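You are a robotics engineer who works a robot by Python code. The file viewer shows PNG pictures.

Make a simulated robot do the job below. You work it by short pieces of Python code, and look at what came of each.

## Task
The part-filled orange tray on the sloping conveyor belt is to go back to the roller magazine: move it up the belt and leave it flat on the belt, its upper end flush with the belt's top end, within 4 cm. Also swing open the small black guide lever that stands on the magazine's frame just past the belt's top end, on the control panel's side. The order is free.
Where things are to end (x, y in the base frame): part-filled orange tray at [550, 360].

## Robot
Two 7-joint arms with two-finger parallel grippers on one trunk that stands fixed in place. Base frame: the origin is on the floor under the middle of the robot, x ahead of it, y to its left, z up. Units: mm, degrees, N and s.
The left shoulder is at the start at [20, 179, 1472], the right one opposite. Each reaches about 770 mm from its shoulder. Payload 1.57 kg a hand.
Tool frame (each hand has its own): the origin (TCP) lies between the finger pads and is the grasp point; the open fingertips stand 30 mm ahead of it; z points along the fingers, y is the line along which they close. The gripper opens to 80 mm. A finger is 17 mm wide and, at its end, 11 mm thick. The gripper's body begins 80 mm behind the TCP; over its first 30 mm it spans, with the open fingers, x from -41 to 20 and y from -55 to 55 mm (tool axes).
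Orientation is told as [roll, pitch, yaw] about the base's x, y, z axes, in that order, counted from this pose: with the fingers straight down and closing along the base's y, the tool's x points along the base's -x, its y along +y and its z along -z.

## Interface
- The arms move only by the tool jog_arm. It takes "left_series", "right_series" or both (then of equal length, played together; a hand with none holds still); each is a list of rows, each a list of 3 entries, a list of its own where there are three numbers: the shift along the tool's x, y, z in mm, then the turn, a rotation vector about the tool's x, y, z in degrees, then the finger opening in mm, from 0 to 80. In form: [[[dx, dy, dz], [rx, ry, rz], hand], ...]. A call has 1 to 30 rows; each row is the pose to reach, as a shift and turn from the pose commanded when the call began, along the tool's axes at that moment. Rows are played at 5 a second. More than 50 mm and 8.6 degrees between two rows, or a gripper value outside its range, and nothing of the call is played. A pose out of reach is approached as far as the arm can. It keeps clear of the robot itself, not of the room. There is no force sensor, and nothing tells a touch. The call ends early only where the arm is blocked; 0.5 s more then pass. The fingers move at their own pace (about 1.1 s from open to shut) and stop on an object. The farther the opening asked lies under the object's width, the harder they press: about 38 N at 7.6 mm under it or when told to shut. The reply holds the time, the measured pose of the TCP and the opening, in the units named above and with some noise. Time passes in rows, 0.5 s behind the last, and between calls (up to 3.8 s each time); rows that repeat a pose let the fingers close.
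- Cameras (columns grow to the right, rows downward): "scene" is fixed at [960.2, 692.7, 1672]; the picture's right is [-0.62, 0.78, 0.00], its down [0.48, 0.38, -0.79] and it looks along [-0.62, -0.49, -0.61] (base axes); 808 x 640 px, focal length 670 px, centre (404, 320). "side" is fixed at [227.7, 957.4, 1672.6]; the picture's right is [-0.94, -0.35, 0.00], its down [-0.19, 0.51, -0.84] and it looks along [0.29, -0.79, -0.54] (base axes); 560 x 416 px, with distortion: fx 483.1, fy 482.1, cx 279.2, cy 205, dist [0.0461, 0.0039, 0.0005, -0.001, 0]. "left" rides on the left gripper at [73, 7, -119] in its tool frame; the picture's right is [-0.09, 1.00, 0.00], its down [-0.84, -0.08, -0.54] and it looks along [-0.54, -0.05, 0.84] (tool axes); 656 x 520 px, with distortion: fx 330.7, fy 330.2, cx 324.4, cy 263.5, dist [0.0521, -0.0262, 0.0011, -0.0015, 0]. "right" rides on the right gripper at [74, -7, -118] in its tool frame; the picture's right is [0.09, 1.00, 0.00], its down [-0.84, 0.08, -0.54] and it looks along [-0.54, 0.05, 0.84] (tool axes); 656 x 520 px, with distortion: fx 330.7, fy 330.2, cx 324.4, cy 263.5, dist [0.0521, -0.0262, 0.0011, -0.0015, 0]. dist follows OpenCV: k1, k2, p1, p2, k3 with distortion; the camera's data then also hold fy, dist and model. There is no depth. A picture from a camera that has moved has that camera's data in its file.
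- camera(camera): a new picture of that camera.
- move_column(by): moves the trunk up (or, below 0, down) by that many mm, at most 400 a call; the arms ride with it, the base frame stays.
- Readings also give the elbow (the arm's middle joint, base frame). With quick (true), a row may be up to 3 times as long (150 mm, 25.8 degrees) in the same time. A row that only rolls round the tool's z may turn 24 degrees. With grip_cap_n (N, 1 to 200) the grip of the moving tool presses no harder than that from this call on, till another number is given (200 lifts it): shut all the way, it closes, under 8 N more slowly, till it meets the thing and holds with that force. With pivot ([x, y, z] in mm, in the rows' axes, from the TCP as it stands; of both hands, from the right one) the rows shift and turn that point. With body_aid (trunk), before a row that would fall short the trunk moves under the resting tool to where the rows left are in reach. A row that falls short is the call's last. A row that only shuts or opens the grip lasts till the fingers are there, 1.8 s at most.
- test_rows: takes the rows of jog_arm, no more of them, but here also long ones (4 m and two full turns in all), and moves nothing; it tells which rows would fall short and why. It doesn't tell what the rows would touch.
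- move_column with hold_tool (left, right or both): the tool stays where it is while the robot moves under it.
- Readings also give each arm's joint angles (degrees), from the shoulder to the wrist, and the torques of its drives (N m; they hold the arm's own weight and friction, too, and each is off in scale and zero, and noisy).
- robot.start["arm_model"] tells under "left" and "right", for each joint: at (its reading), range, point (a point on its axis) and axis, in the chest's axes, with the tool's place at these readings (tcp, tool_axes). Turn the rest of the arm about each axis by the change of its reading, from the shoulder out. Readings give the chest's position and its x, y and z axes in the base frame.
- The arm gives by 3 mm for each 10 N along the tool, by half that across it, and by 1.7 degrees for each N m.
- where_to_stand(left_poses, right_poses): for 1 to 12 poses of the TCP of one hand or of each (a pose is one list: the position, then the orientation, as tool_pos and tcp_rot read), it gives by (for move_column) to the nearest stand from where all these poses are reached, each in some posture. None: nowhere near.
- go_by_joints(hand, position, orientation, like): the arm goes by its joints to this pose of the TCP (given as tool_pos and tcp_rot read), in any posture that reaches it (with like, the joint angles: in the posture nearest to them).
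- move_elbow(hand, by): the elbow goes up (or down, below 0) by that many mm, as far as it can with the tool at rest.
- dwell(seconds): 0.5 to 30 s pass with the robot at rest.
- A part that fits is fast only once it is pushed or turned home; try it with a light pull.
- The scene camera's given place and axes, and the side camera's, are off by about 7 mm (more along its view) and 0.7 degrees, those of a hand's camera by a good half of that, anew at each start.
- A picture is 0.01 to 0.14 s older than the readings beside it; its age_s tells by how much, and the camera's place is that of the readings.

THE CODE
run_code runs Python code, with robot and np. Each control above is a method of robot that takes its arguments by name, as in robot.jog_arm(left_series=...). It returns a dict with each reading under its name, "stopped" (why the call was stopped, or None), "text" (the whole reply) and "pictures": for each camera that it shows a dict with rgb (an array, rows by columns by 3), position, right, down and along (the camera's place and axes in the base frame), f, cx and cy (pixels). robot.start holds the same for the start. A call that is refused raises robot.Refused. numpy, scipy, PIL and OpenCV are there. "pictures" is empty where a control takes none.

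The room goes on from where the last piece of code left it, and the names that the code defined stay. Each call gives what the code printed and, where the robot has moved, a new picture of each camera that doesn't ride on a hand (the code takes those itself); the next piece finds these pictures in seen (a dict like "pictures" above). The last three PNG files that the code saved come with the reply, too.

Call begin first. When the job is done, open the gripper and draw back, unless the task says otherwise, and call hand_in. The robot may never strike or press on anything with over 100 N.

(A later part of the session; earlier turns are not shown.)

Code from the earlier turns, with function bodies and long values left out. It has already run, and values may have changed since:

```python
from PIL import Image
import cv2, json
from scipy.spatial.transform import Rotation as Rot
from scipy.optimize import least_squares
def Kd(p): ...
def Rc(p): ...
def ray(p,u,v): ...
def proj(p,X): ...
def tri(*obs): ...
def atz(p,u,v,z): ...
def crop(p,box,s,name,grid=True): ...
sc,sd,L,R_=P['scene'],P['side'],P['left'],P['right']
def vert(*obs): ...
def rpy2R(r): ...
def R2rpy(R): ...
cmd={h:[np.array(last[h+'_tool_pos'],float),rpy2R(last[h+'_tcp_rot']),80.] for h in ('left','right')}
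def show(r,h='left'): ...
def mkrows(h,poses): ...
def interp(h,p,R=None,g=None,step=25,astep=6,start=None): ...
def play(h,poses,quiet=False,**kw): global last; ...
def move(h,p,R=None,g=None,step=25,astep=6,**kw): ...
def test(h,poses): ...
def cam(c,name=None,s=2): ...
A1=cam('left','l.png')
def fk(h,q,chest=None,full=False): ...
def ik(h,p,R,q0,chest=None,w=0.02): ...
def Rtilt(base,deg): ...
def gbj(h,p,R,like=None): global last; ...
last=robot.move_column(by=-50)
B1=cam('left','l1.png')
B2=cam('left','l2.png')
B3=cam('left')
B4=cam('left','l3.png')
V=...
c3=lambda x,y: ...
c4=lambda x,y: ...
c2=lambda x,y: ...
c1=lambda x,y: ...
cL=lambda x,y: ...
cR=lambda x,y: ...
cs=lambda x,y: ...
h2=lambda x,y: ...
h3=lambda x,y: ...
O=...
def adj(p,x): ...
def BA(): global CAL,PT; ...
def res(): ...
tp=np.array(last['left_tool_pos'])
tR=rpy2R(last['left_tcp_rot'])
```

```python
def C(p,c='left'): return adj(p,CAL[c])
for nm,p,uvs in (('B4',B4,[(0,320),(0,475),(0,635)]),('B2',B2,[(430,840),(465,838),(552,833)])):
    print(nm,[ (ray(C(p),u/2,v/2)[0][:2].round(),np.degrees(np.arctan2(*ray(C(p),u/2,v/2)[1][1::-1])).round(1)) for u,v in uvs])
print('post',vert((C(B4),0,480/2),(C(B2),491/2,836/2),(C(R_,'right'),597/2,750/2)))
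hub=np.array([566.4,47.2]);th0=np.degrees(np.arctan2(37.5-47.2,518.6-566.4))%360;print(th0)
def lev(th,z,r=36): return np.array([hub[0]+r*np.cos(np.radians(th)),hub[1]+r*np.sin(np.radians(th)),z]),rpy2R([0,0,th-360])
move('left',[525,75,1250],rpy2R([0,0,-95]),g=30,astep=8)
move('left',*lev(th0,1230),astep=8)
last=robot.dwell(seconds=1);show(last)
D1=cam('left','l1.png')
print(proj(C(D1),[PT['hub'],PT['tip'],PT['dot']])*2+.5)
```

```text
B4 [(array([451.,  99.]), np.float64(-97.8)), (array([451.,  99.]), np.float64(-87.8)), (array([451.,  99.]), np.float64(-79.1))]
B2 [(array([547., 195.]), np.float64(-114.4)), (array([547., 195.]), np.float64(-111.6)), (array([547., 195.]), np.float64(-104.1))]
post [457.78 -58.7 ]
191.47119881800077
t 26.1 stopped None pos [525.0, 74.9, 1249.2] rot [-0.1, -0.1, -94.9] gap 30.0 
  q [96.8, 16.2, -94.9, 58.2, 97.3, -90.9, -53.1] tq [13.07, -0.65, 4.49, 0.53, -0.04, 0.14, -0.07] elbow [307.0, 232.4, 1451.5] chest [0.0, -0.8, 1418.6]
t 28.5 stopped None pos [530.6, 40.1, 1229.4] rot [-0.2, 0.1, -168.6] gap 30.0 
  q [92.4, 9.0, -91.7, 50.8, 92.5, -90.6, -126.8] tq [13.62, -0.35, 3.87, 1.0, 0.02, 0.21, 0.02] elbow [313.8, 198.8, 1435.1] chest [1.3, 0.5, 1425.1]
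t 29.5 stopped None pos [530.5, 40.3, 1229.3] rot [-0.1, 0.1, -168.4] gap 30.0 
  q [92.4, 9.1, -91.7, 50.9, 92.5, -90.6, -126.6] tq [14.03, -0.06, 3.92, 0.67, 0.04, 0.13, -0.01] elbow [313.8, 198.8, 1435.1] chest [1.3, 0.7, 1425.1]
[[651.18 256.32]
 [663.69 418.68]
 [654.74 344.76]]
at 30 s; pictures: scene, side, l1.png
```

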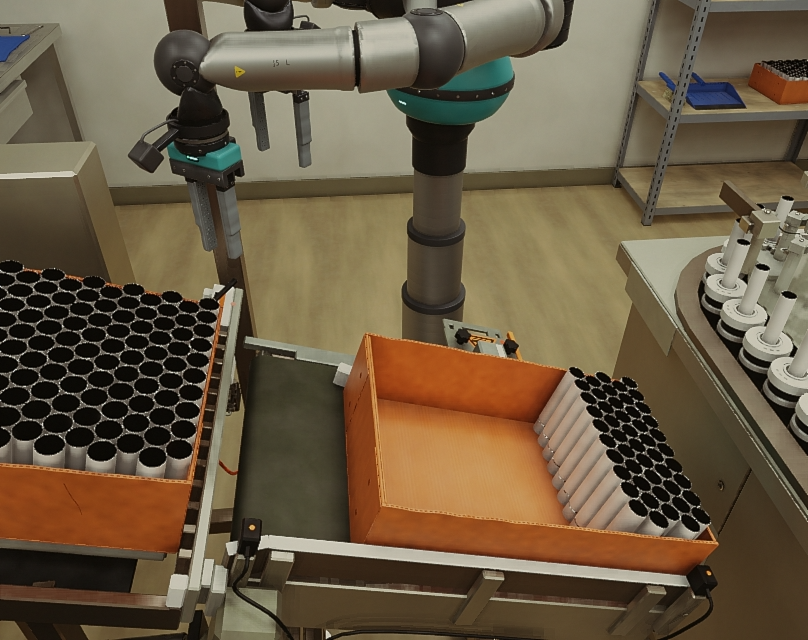

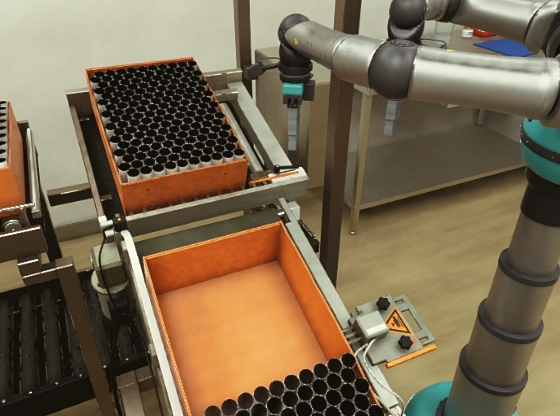

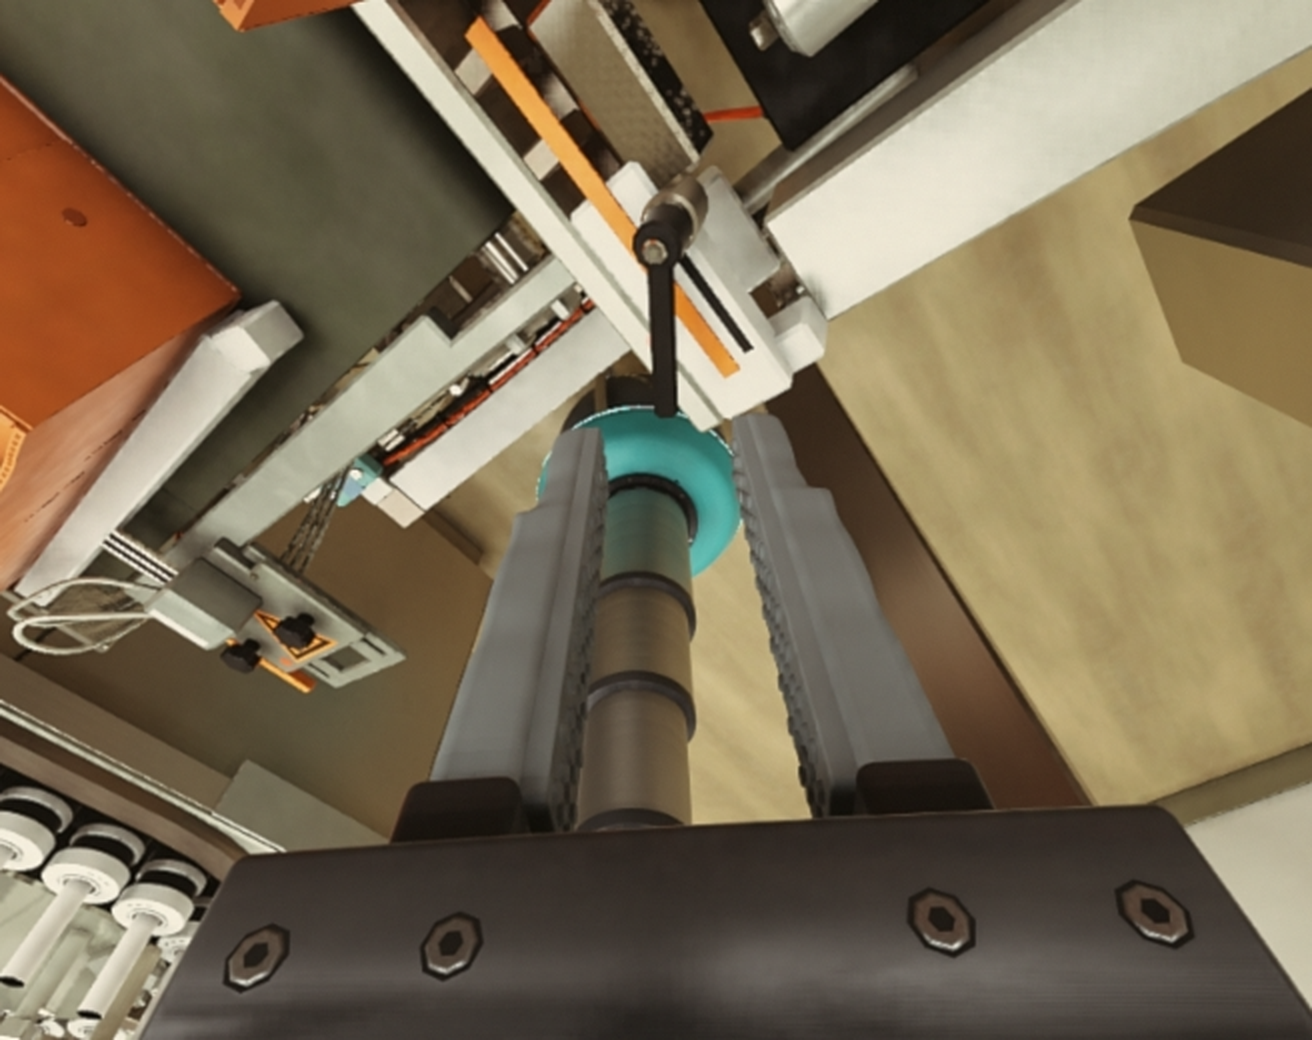

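```python
s18=np.radians(18)
ua=np.array([np.cos(s18)/2**.5,-np.cos(s18)/2**.5,np.sin(s18)]);ub=np.array([1,1,0])/2**.5;un=np.cross(ua,ub)
F=np.array([ua,ub,un]);H=PT['hub']+[0.3,-0.5,0]
for k in PT: print(k,F@(PT[k]-H))
ph0=238.5
def lev(ph,h,r=36):
    d=np.cos(np.radians(ph))*ua+np.sin(np.radians(ph))*ub
    x=-d;z=-un;return H+r*d+h*un,np.array([x,np.cross(z,x),z]).T
ps=interp('left',*lev(ph0,65),step=10,astep=4)
test('left',ps+[(*lev(ph0,20),30)]+[(*lev(ph0+k,20),30) for k in range(8,121,8)])
play('left',ps)
last=robot.dwell(seconds=.5)
D2=cam('left','l1.png')
print(proj(C(D2),[PT['hub'],PT['tip'],PT['dot'],H-22*un])*2+.5)
```

```text
hub [-0.54  0.14  0.17]
dot [-29.3  -27.98 -22.34]
tip [-25.49 -40.48  10.56]
slot [ -3.98 -47.76 -21.91]
oend [-13.89  70.76 -20.74]
frame [-39.57 -67.16 -23.69]
notch [-125.42   27.52  -49.14]
railend [-53.9   13.   -51.96]
ntop [-190.74   82.79   56.12]
ftop [-191.17  345.17   57.12]
nbot [-188.73   82.74  -41.33]
flow [-582.81  344.12   60.11]
full [-14.66  83.76  58.71]
every row is in reach
t 31.0 stopped None pos [517.1, 52.0, 1203.5] rot [15.7, 9.3, -165.2] gap 30.0 
  q [89.9, 29.1, -93.2, 82.3, 87.7, -68.8, -112.7] tq [12.33, -0.04, 5.77, 0.95, -0.13, 0.52, -0.01] elbow [288.2, 294.8, 1415.3] chest [0.1, 0.6, 1419.6]
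[[643.06 265.32]
 [658.05 447.06]
 [623.97 380.67]
 [644.83 248.19]]
at 31 s; pictures: scene, side, l1.png
```

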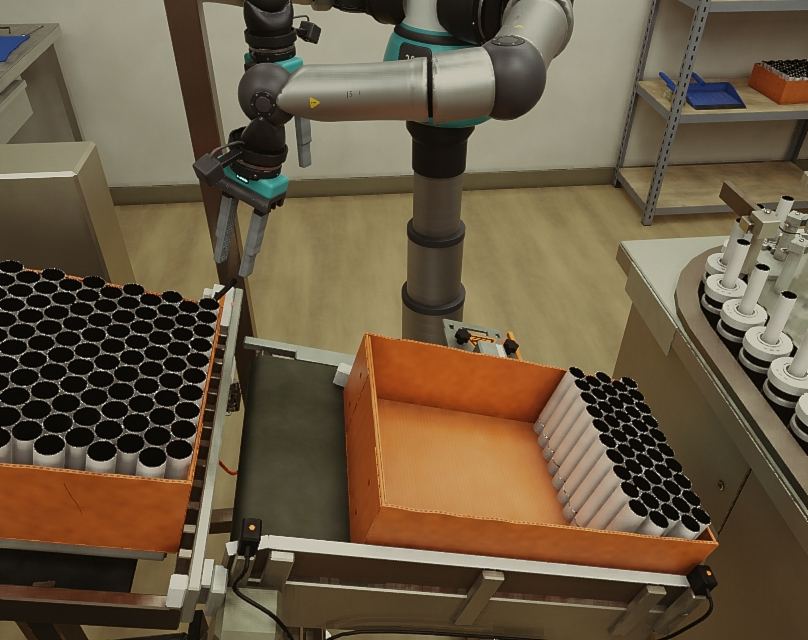

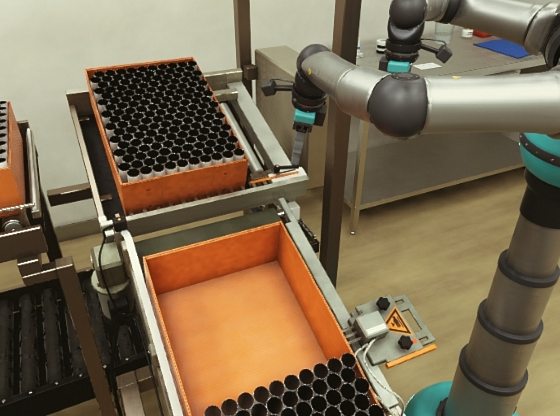

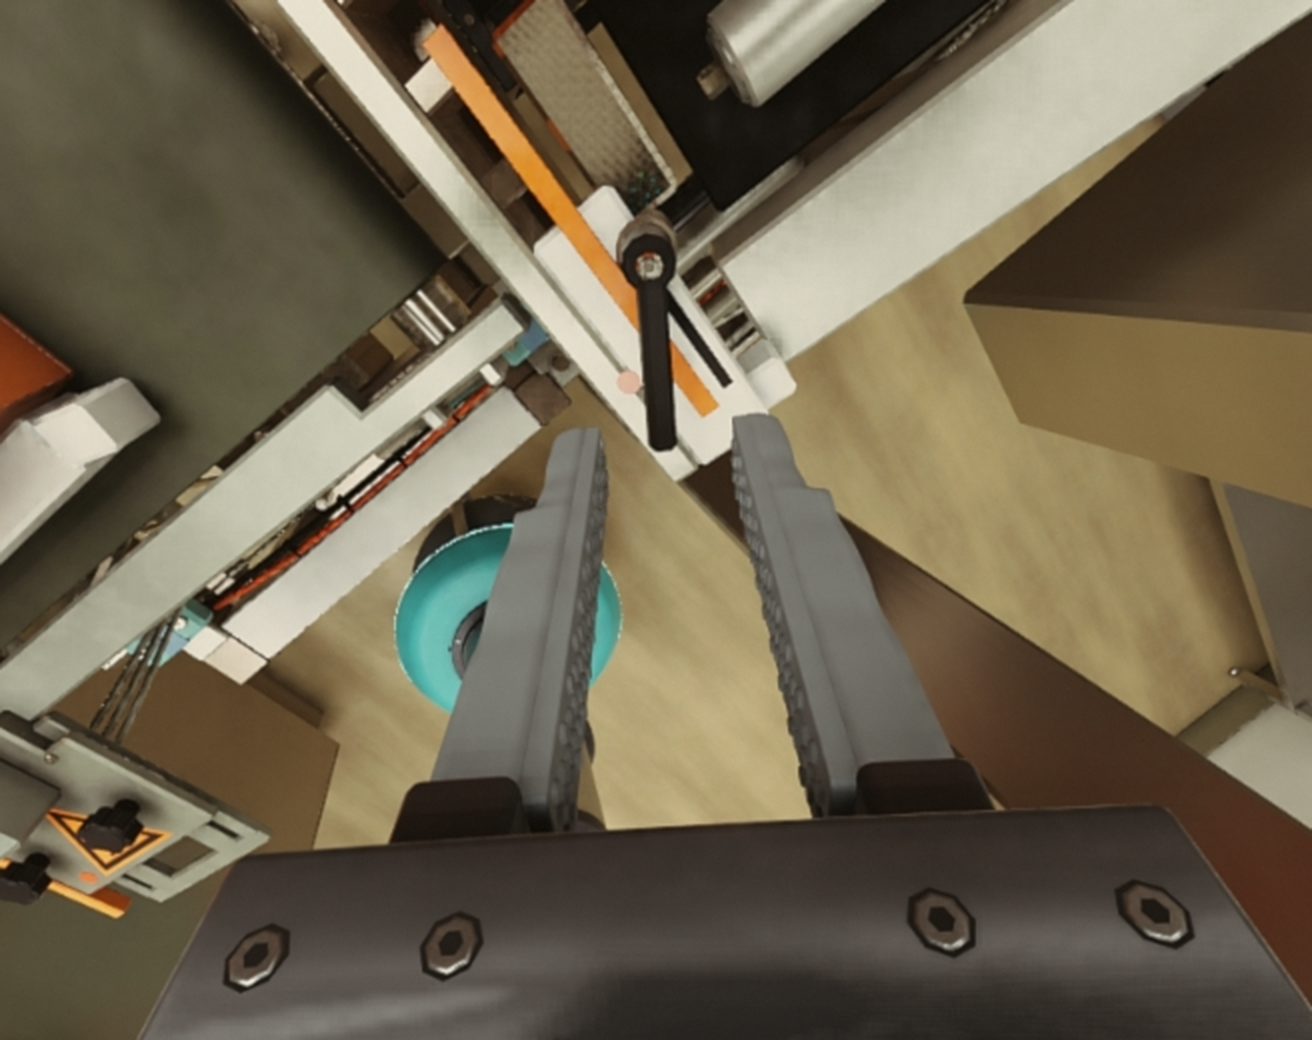

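```python
move('left',*lev(ph0,22),g=24,step=7)
move('left',*lev(ph0,22),g=13,grip_cap_n=12)
last=robot.dwell(seconds=.5);show(last)
D3=cam('left');crop(D3,(230,130,430,330),5,'l1.png')
crop(cam('side'),(240,120,330,200),10,'s.png')
print(lev(ph0,22)[0],proj(C(D3),[PT['hub'],PT['tip'],PT['dot'],H-22*un]))
```

```text
t 33.1 stopped None pos [528.9, 42.7, 1163.2] rot [15.6, 9.3, -165.2] gap 23.6 
  q [85.4, 25.6, -94.0, 76.7, 85.2, -65.2, -114.5] tq [12.88, -0.26, 5.31, 1.01, -0.06, 0.47, -0.04] elbow [292.8, 278.1, 1395.3] chest [0.1, 0.7, 1419.6]
t 34.1 stopped None pos [529.1, 42.8, 1163.2] rot [15.6, 9.3, -165.2] gap 14.6 
  q [85.4, 25.6, -94.0, 76.7, 85.2, -65.2, -114.5] tq [12.73, -0.39, 5.29, 0.99, 0.01, 0.39, -0.04] elbow [292.8, 278.1, 1395.3] chest [0.1, 0.7, 1419.6]
t 34.6 stopped None pos [529.1, 42.8, 1163.2] rot [15.6, 9.3, -165.2] gap 14.9 
  q [85.4, 25.6, -94.0, 76.7, 85.2, -65.2, -114.5] tq [12.9, -0.27, 5.21, 1.11, 0.01, 0.41, -0.04] elbow [292.8, 278.1, 1395.3] chest [0.1, 0.7, 1419.6]
[ 527.49   42.44 1163.01] [[321.94 160.31]
 [330.94 267.87]
 [310.37 222.6 ]
 [322.95 146.68]]
at 35 s; pictures: scene, side, l1.png, s.png
```

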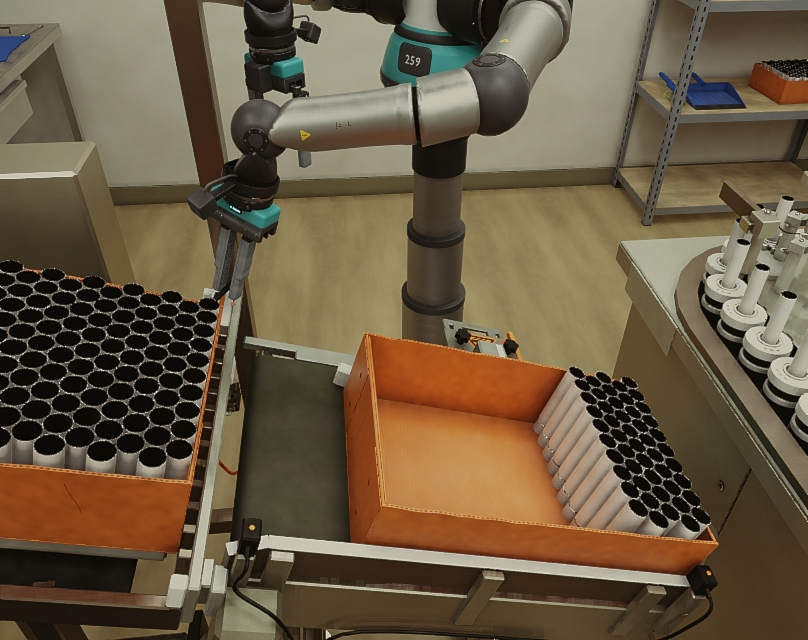

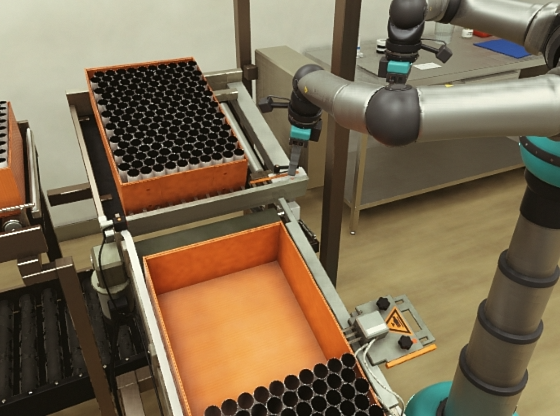

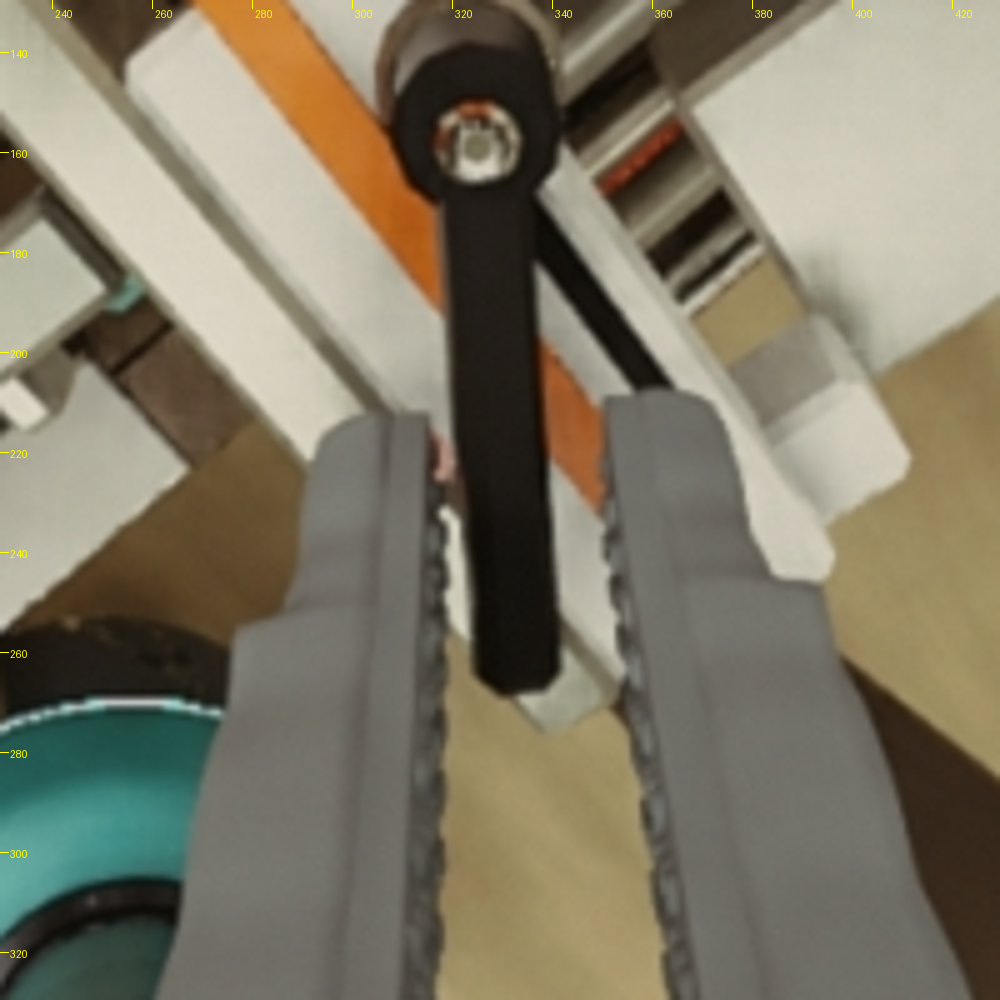

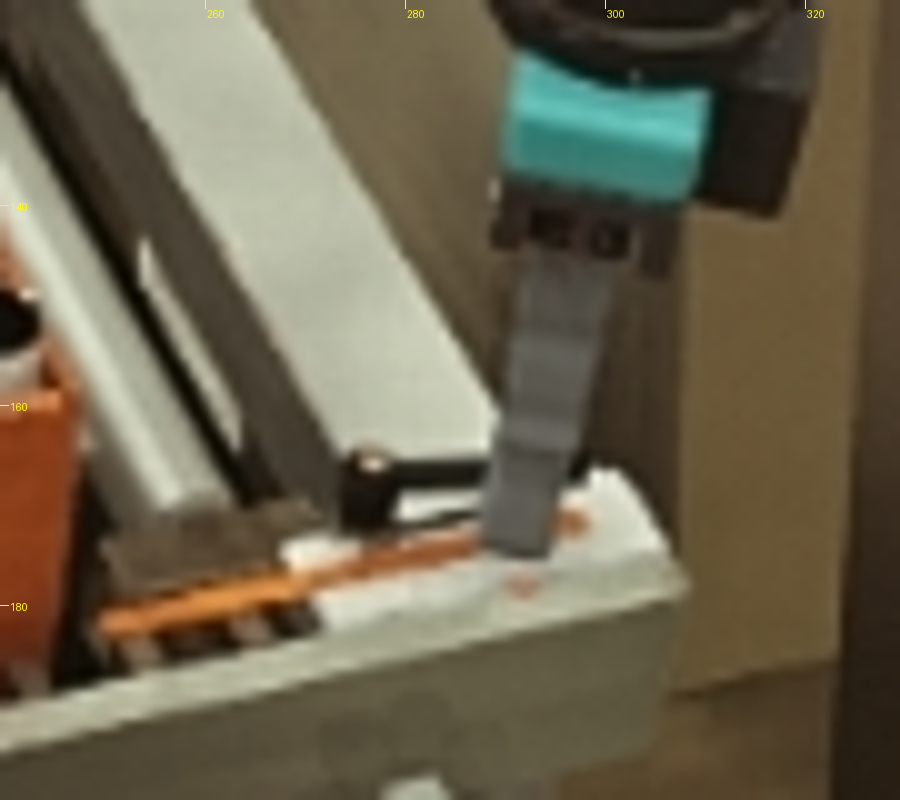

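```python
def rect(p,h=4,half=80,s=5,c='left'):
    g=(np.arange(2*half*s)+.5)/s-half
    A,B=np.meshgrid(g,-g)
    X=H+A[...,None]*ua+B[...,None]*ub+h*un
    uv=proj(C(p,c),X.reshape(-1,3)).reshape(A.shape+(2,)).astype(np.float32)
    im=cv2.remap(p['rgb'],uv[...,0],uv[...,1],cv2.INTER_CUBIC)
    for k in range(0,360,10):
        a=np.radians(ph0+k);e=np.array([np.cos(a),-np.sin(a)])*s;o=np.array([half*s]*2)
        cv2.line(im,tuple((o+52*e).astype(int).tolist()),tuple((o+60*e).astype(int).tolist()),(255,0,0) if k==0 else (0,90,255),1)
        if k%30==0: cv2.putText(im,str(k if k<=180 else k-360),tuple((o+66*e-[10,-4]).astype(int).tolist()),0,.5,(255,0,0),1)
    return im
def turn(a,b,st=2,g=13,h=22):
    n=int(np.ceil(abs(b-a)/st))
    play('left',[(*lev(ph0+a+(b-a)*i/n,h),g) for i in range(1,n+1)])
    print('cmd',cmd['left'][0],R2rpy(cmd['left'][1]))
turn(0,10)
robot.dwell(seconds=.5)
D4=cam('left');crop(D4,(230,130,430,330),5,'l1.png')
Image.fromarray(np.hstack([rect(D3),rect(D4)])).save('l2.png')
```

```text
t 35.9 stopped None pos [528.1, 42.7, 1163.7] rot [16.1, 6.6, -155.9] gap 14.8 
  q [85.3, 24.8, -93.6, 75.9, 84.7, -66.3, -104.6] tq [14.42, -4.7, 8.19, 2.43, 0.82, 2.2, 0.09] elbow [296.7, 274.9, 1394.6] chest [1.4, 2.1, 1420.7]
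cmd [ 529.29   36.68 1164.74] [  16.82    6.5  -155.54]
at 36 s; pictures: scene, side, l1.png, l2.png
```

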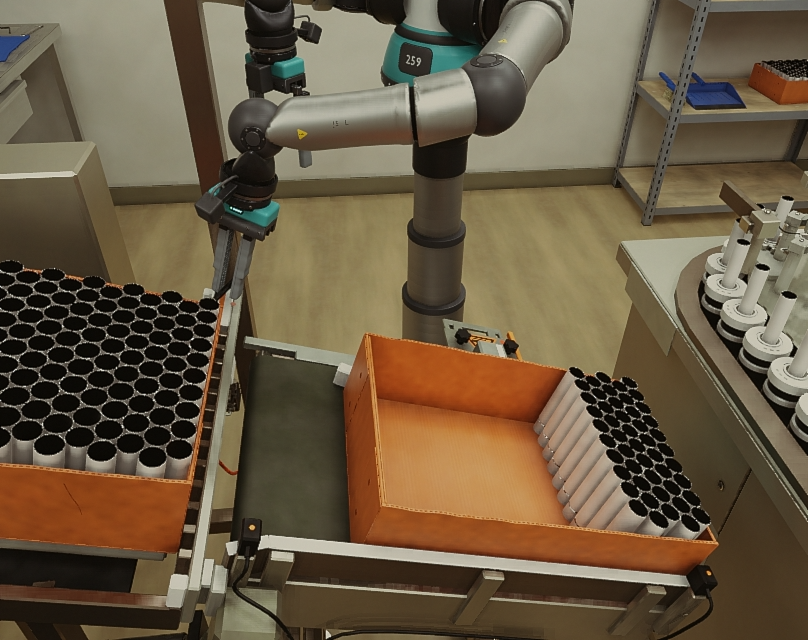

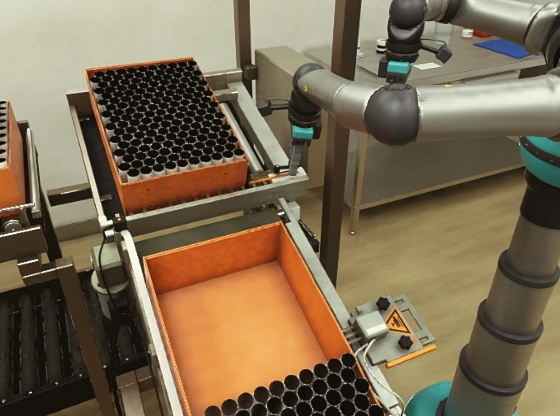

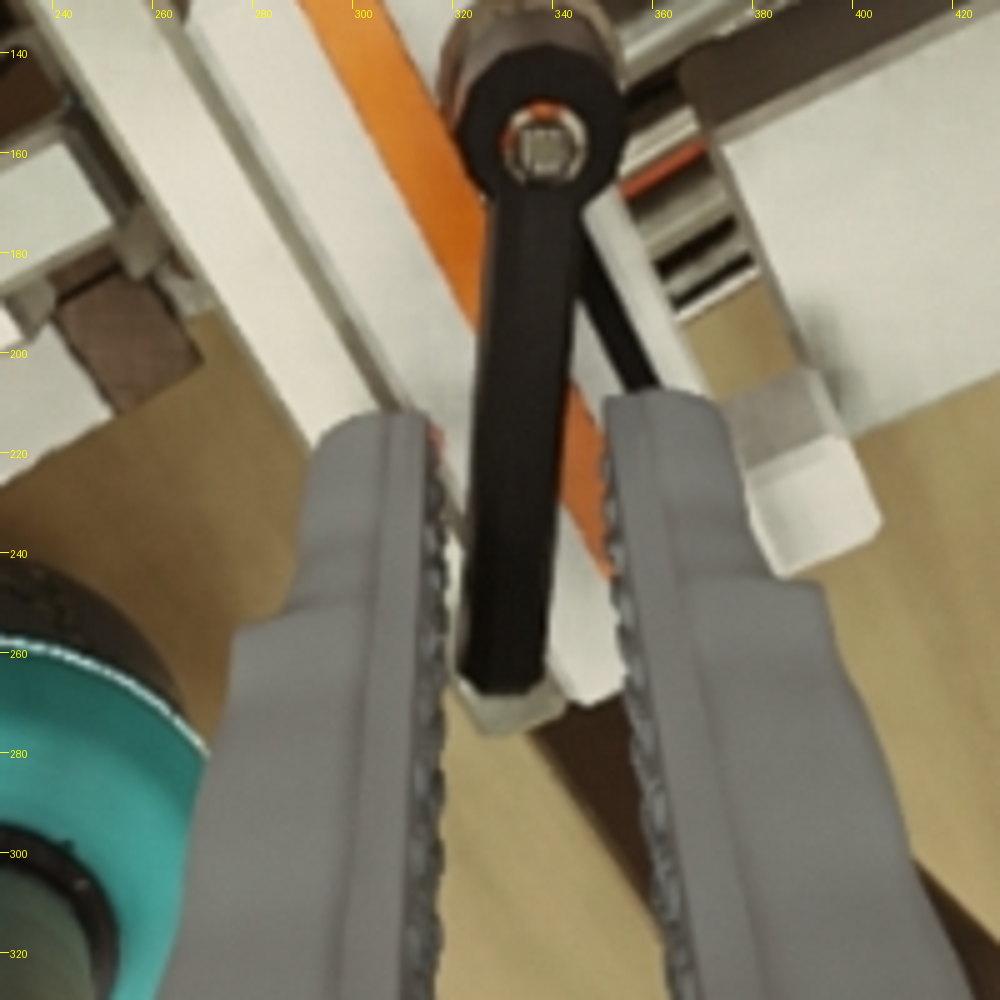

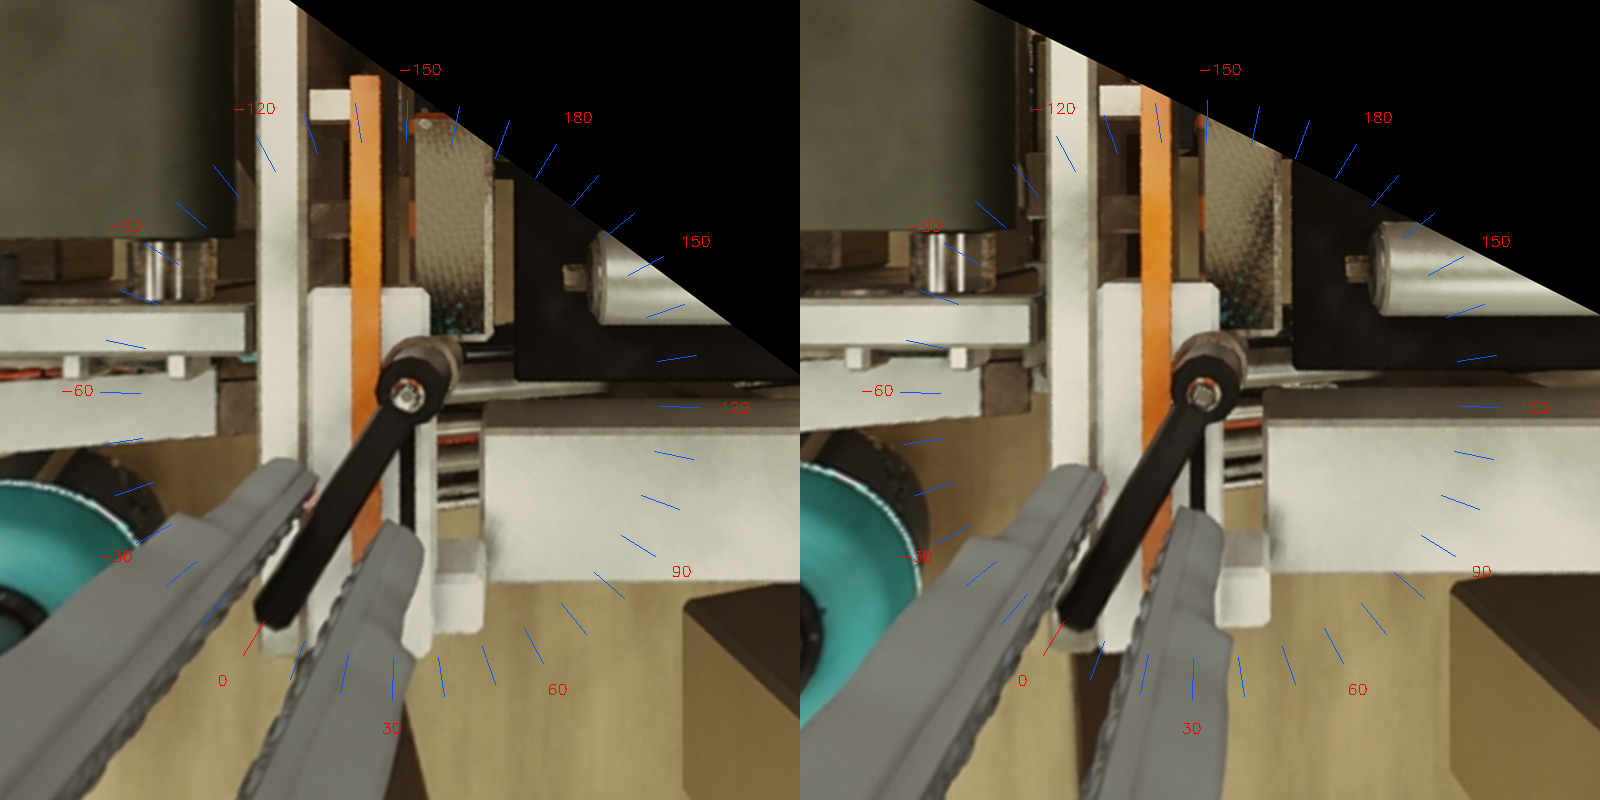

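```python
turn(10,0)
turn(0,-14)
robot.dwell(seconds=.5)
D5=cam('left');crop(D5,(230,130,430,330),5,'l1.png')
Image.fromarray(np.hstack([rect(D3),rect(D5)])).save('l2.png')
```

```text
t 37.8 stopped None pos [527.0, 41.6, 1163.9] rot [15.3, 9.4, -165.3] gap 13.8 
  q [85.1, 25.7, -93.5, 77.2, 84.4, -65.8, -114.1] tq [12.63, 0.08, 5.2, 1.01, 0.01, 0.4, -0.06] elbow [293.1, 279.9, 1395.9] chest [0.5, -0.2, 1420.6]
cmd [ 527.49   42.44 1163.01] [  15.48    9.29 -165.23]
t 39.6 stopped None pos [528.2, 44.8, 1162.1] rot [13.5, 12.9, -178.8] gap 15.0 
  q [85.1, 26.6, -94.1, 77.4, 85.3, -64.3, -128.7] tq [10.94, 4.05, 2.93, -0.16, -0.59, -1.5, -0.2] elbow [289.8, 285.0, 1397.7] chest [1.5, -0.8, 1421.2]
cmd [ 526.74   50.92 1160.89] [  12.83   12.73 -179.06]
at 40 s; pictures: scene, side, l1.png, l2.png
```

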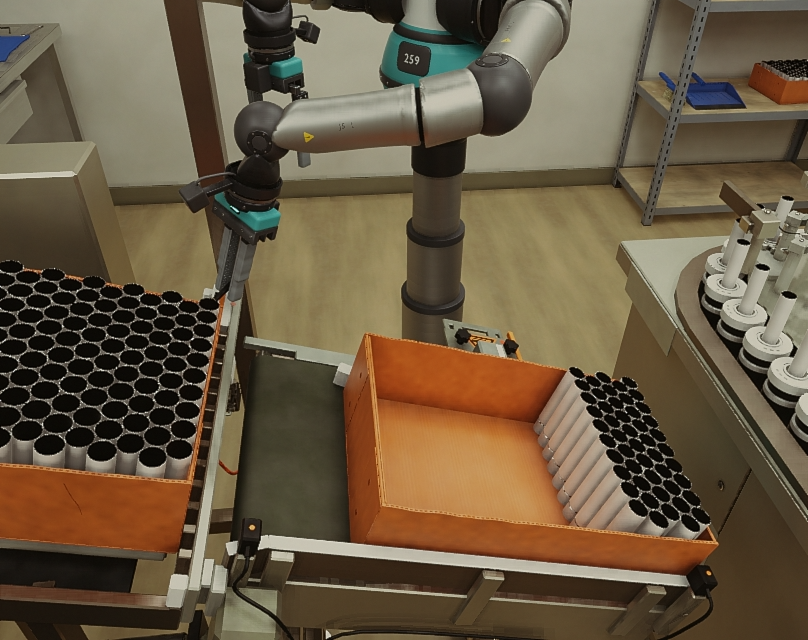

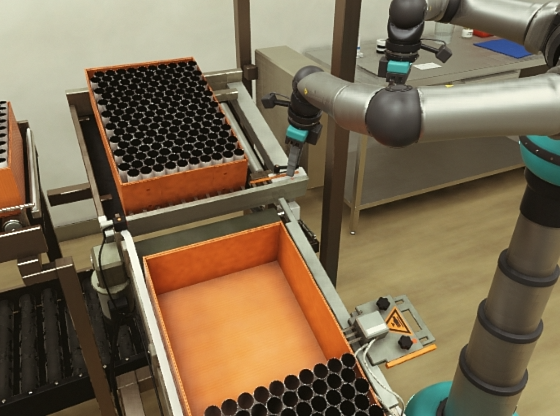

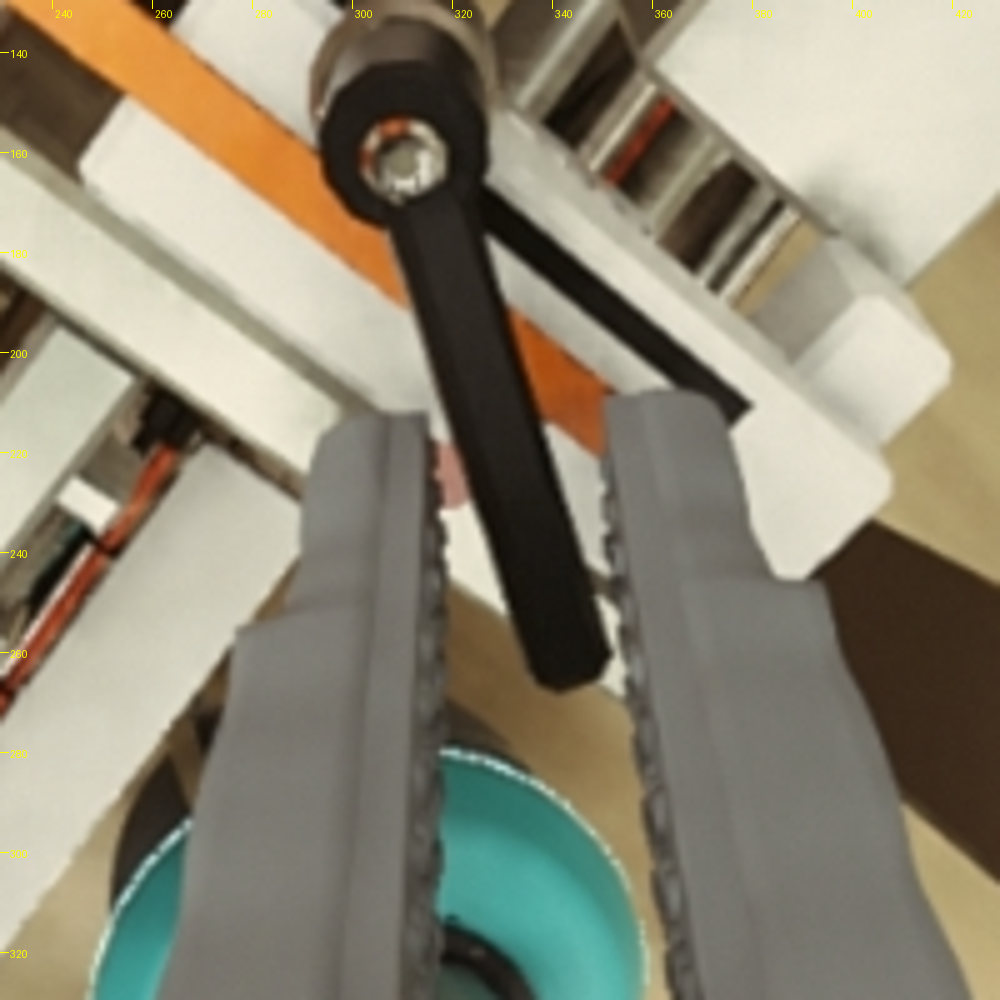

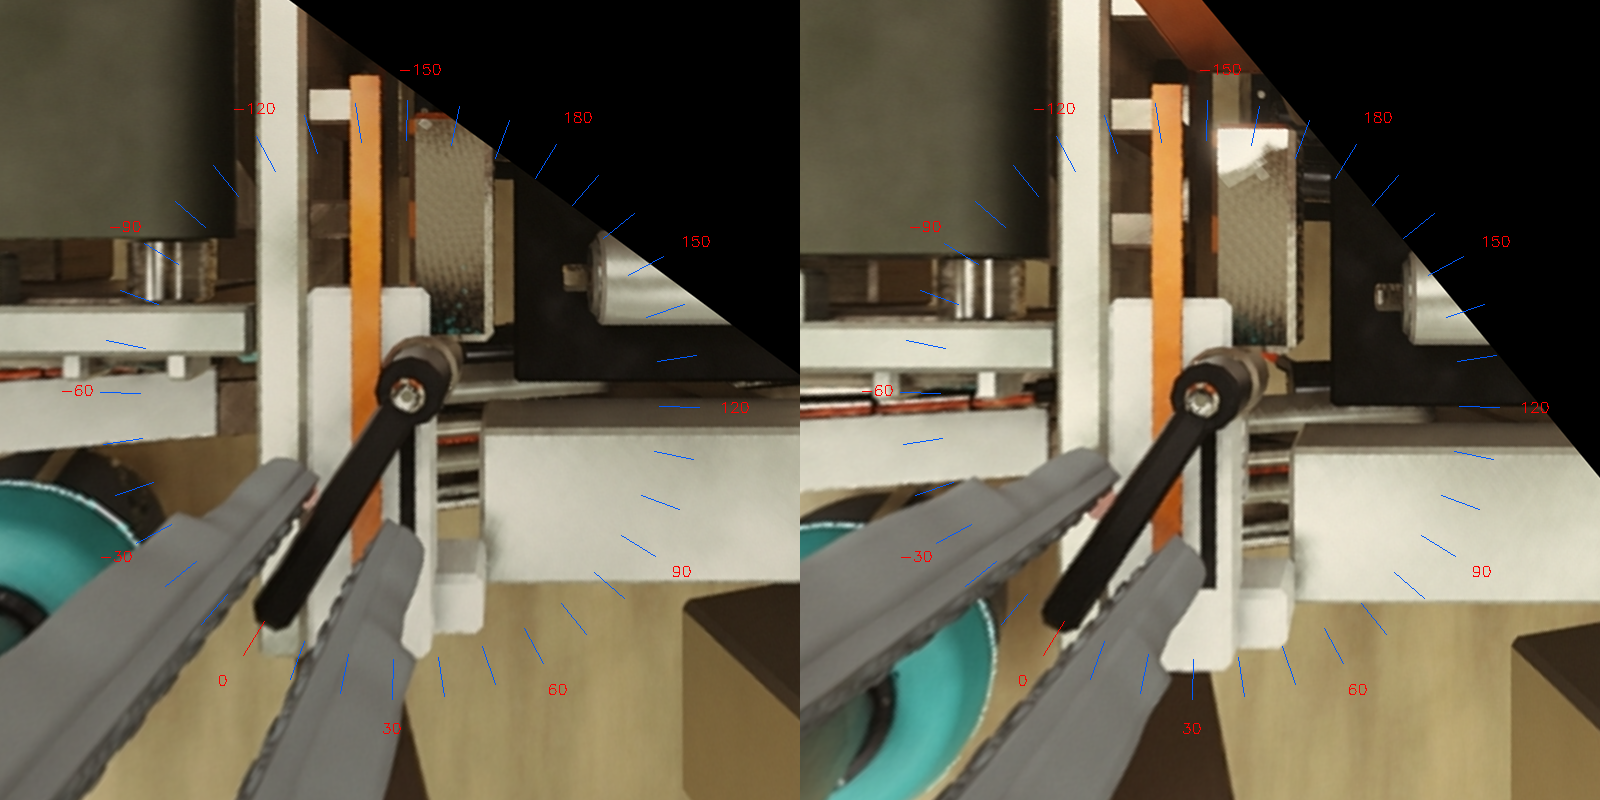

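```python
turn(-14,0)
def lag():
    d=cmd['left'][1].T@(np.array(last['left_tool_pos'])-cmd['left'][0]);return d.round(1)
ims=[]
a=0
for b in (10,14,18):
    turn(a,b);a=b;print('lag',lag())
    ims.append(rect(cam('left'),half=65,s=4))
Image.fromarray(np.hstack(ims)).save('l2.png')
```

```text
t 41.9 stopped None pos [527.0, 41.9, 1161.5] rot [15.2, 9.4, -165.2] gap 13.9 
  q [84.7, 25.5, -93.5, 76.7, 84.3, -65.6, -114.3] tq [12.89, -0.73, 5.27, 0.76, -0.03, 0.35, -0.01] elbow [295.3, 279.1, 1395.2] chest [-0.8, 0.3, 1421.6]
cmd [ 527.49   42.44 1163.01] [  15.48    9.29 -165.23]
t 43.1 stopped None pos [527.6, 43.3, 1163.2] rot [16.1, 6.7, -155.7] gap 14.9 
  q [83.8, 24.6, -93.2, 75.6, 83.4, -65.9, -104.6] tq [14.82, -4.53, 7.68, 2.18, 0.51, 2.15, 0.08] elbow [295.3, 274.1, 1399.8] chest [-0.5, 1.5, 1428.4]
cmd [ 529.29   36.68 1164.74] [  16.82    6.5  -155.54]
lag [ 1.  -6.9 -0.3]
t 43.9 stopped None pos [530.7, 34.3, 1165.5] rot [17.2, 5.4, -151.7] gap 14.4 
  q [83.6, 24.0, -92.6, 75.0, 83.5, -65.7, -100.7] tq [12.87, -1.67, 5.96, 1.3, 0.14, 1.06, 0.03] elbow [298.4, 269.9, 1394.9] chest [-0.2, -1.3, 1429.2]
cmd [ 530.29   34.5  1165.47] [  17.22    5.33 -151.69]
lag [0.3 0.4 0.1]
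t 44.7 stopped None pos [532.2, 32.9, 1165.3] rot [17.3, 4.0, -147.8] gap 14.3 
  q [83.5, 23.2, -92.2, 73.9, 83.7, -66.2, -96.9] tq [13.23, -1.54, 6.13, 1.16, 0.13, 0.85, -0.08] elbow [296.0, 267.7, 1397.7] chest [-0.3, -1.0, 1429.2]
cmd [ 531.44   32.39 1166.22] [  17.53    4.14 -147.86]
lag [ 0.8 -0.3  0.9]
at 45 s; pictures: scene, side, l2.png
```

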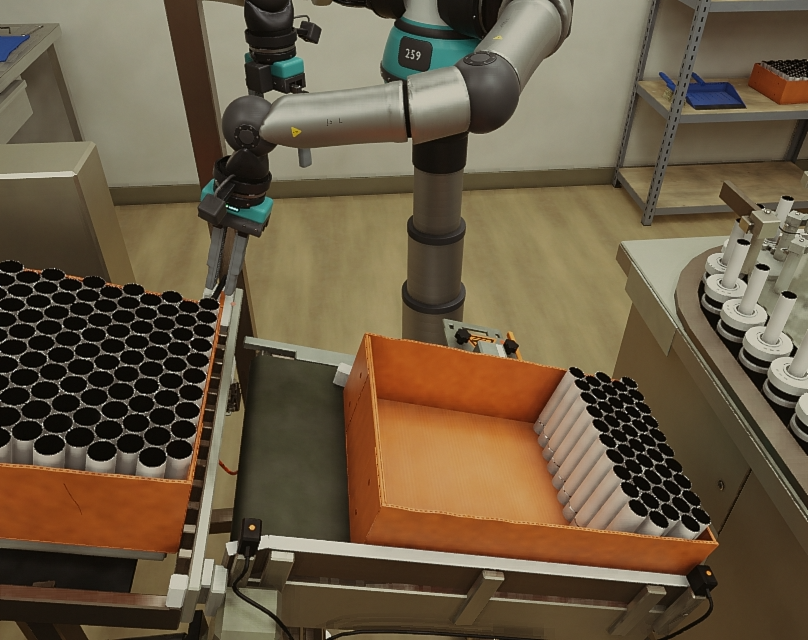

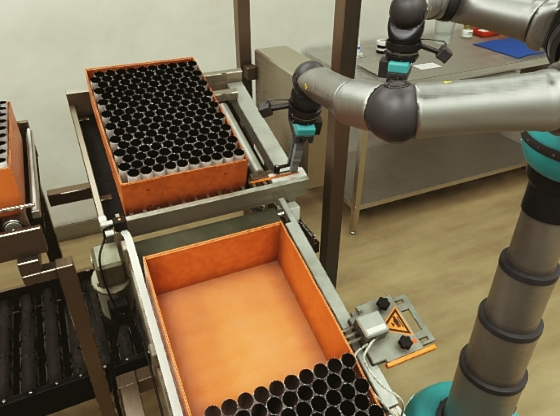

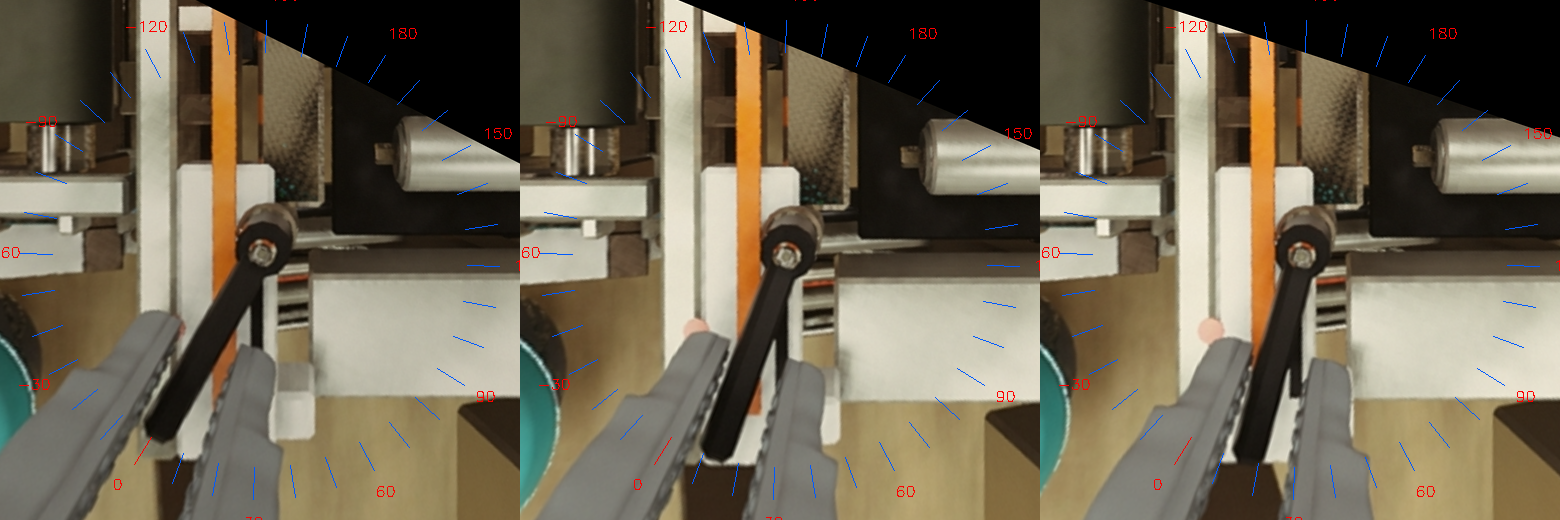

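```python
ims=[]
while a<66:
    b=a+8;turn(a,b);a=b;l=lag();print(a,'lag',l)
    if l[1]<-4: break
Image.fromarray(rect(cam('left','l1.png'))).save('l2.png')
```

```text
t 45.7 stopped None pos [534.2, 29.8, 1166.9] rot [17.8, 1.5, -140.3] gap 14.3 
  q [83.3, 22.5, -91.4, 72.9, 83.4, -66.5, -89.3] tq [13.42, -0.85, 6.23, 1.53, -0.04, 1.02, 0.0] elbow [297.4, 264.2, 1396.0] chest [-0.2, -1.2, 1429.2]
cmd [ 534.19   28.48 1167.75] [  17.92    1.7  -140.23]
26 lag [ 0.8 -1.2  0.5]
t 46.7 stopped None pos [537.6, 26.8, 1168.9] rot [17.8, -0.7, -132.6] gap 14.4 
  q [83.1, 21.6, -90.8, 71.8, 83.0, -67.0, -81.6] tq [13.89, -1.57, 6.37, 1.2, 0.01, 1.01, 0.03] elbow [299.2, 258.1, 1393.4] chest [-0.1, -1.2, 1429.2]
cmd [ 537.47   25.01 1169.31] [  17.98   -0.77 -132.62]
34 lag [ 1.4 -1.2  0. ]
t 48.0 stopped None pos [540.0, 23.2, 1171.3] rot [17.5, -3.0, -125.0] gap 14.3 
  q [83.0, 20.3, -90.1, 70.1, 82.9, -67.6, -74.0] tq [13.6, -1.49, 6.09, 1.24, 0.08, 0.96, -0.06] elbow [300.9, 254.9, 1396.8] chest [-0.3, -0.9, 1429.2]
cmd [ 541.23   22.05 1170.85] [  17.72   -3.23 -125.  ]
42 lag [ 0.2 -1.4 -0.9]
t 49.1 stopped None pos [544.3, 18.0, 1172.7] rot [17.0, -5.3, -117.4] gap 14.3 
  q [82.9, 19.1, -89.3, 67.9, 82.9, -68.3, -67.3] tq [14.07, -1.6, 5.55, 1.39, -0.02, 0.88, 0.04] elbow [301.8, 248.1, 1392.8] chest [-0.2, -0.9, 1429.2]
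cmd [ 545.39   19.67 1172.35] [  17.13   -5.63 -117.35]
50 lag [-2.  -0.1 -0.2]
t 50.3 stopped None pos [548.5, 18.3, 1172.9] rot [16.0, -8.1, -109.6] gap 14.4 
  q [84.6, 18.3, -91.1, 66.0, 85.8, -67.3, -60.5] tq [14.62, -0.9, 5.21, 0.59, -0.29, 0.86, 0.03] elbow [307.3, 246.8, 1394.9] chest [-1.2, -0.2, 1424.9]
cmd [ 549.87   17.91 1173.78] [  16.21   -7.93 -109.63]
58 lag [ 0.  -1.6  0.5]
t 51.4 stopped None pos [552.4, 18.0, 1174.3] rot [15.1, -9.8, -102.1] gap 14.9 
  q [84.5, 17.7, -90.7, 65.0, 85.3, -67.8, -53.1] tq [15.4, -1.64, 6.81, 0.36, -0.43, 1.9, -0.01] elbow [305.6, 241.8, 1394.6] chest [-1.5, 0.1, 1424.9]
cmd [ 554.58   16.8  1175.12] [  14.99  -10.08 -101.83]
66 lag [ 0.9 -2.5  0. ]
at 51 s; pictures: scene, side, l1.png, l2.png
```

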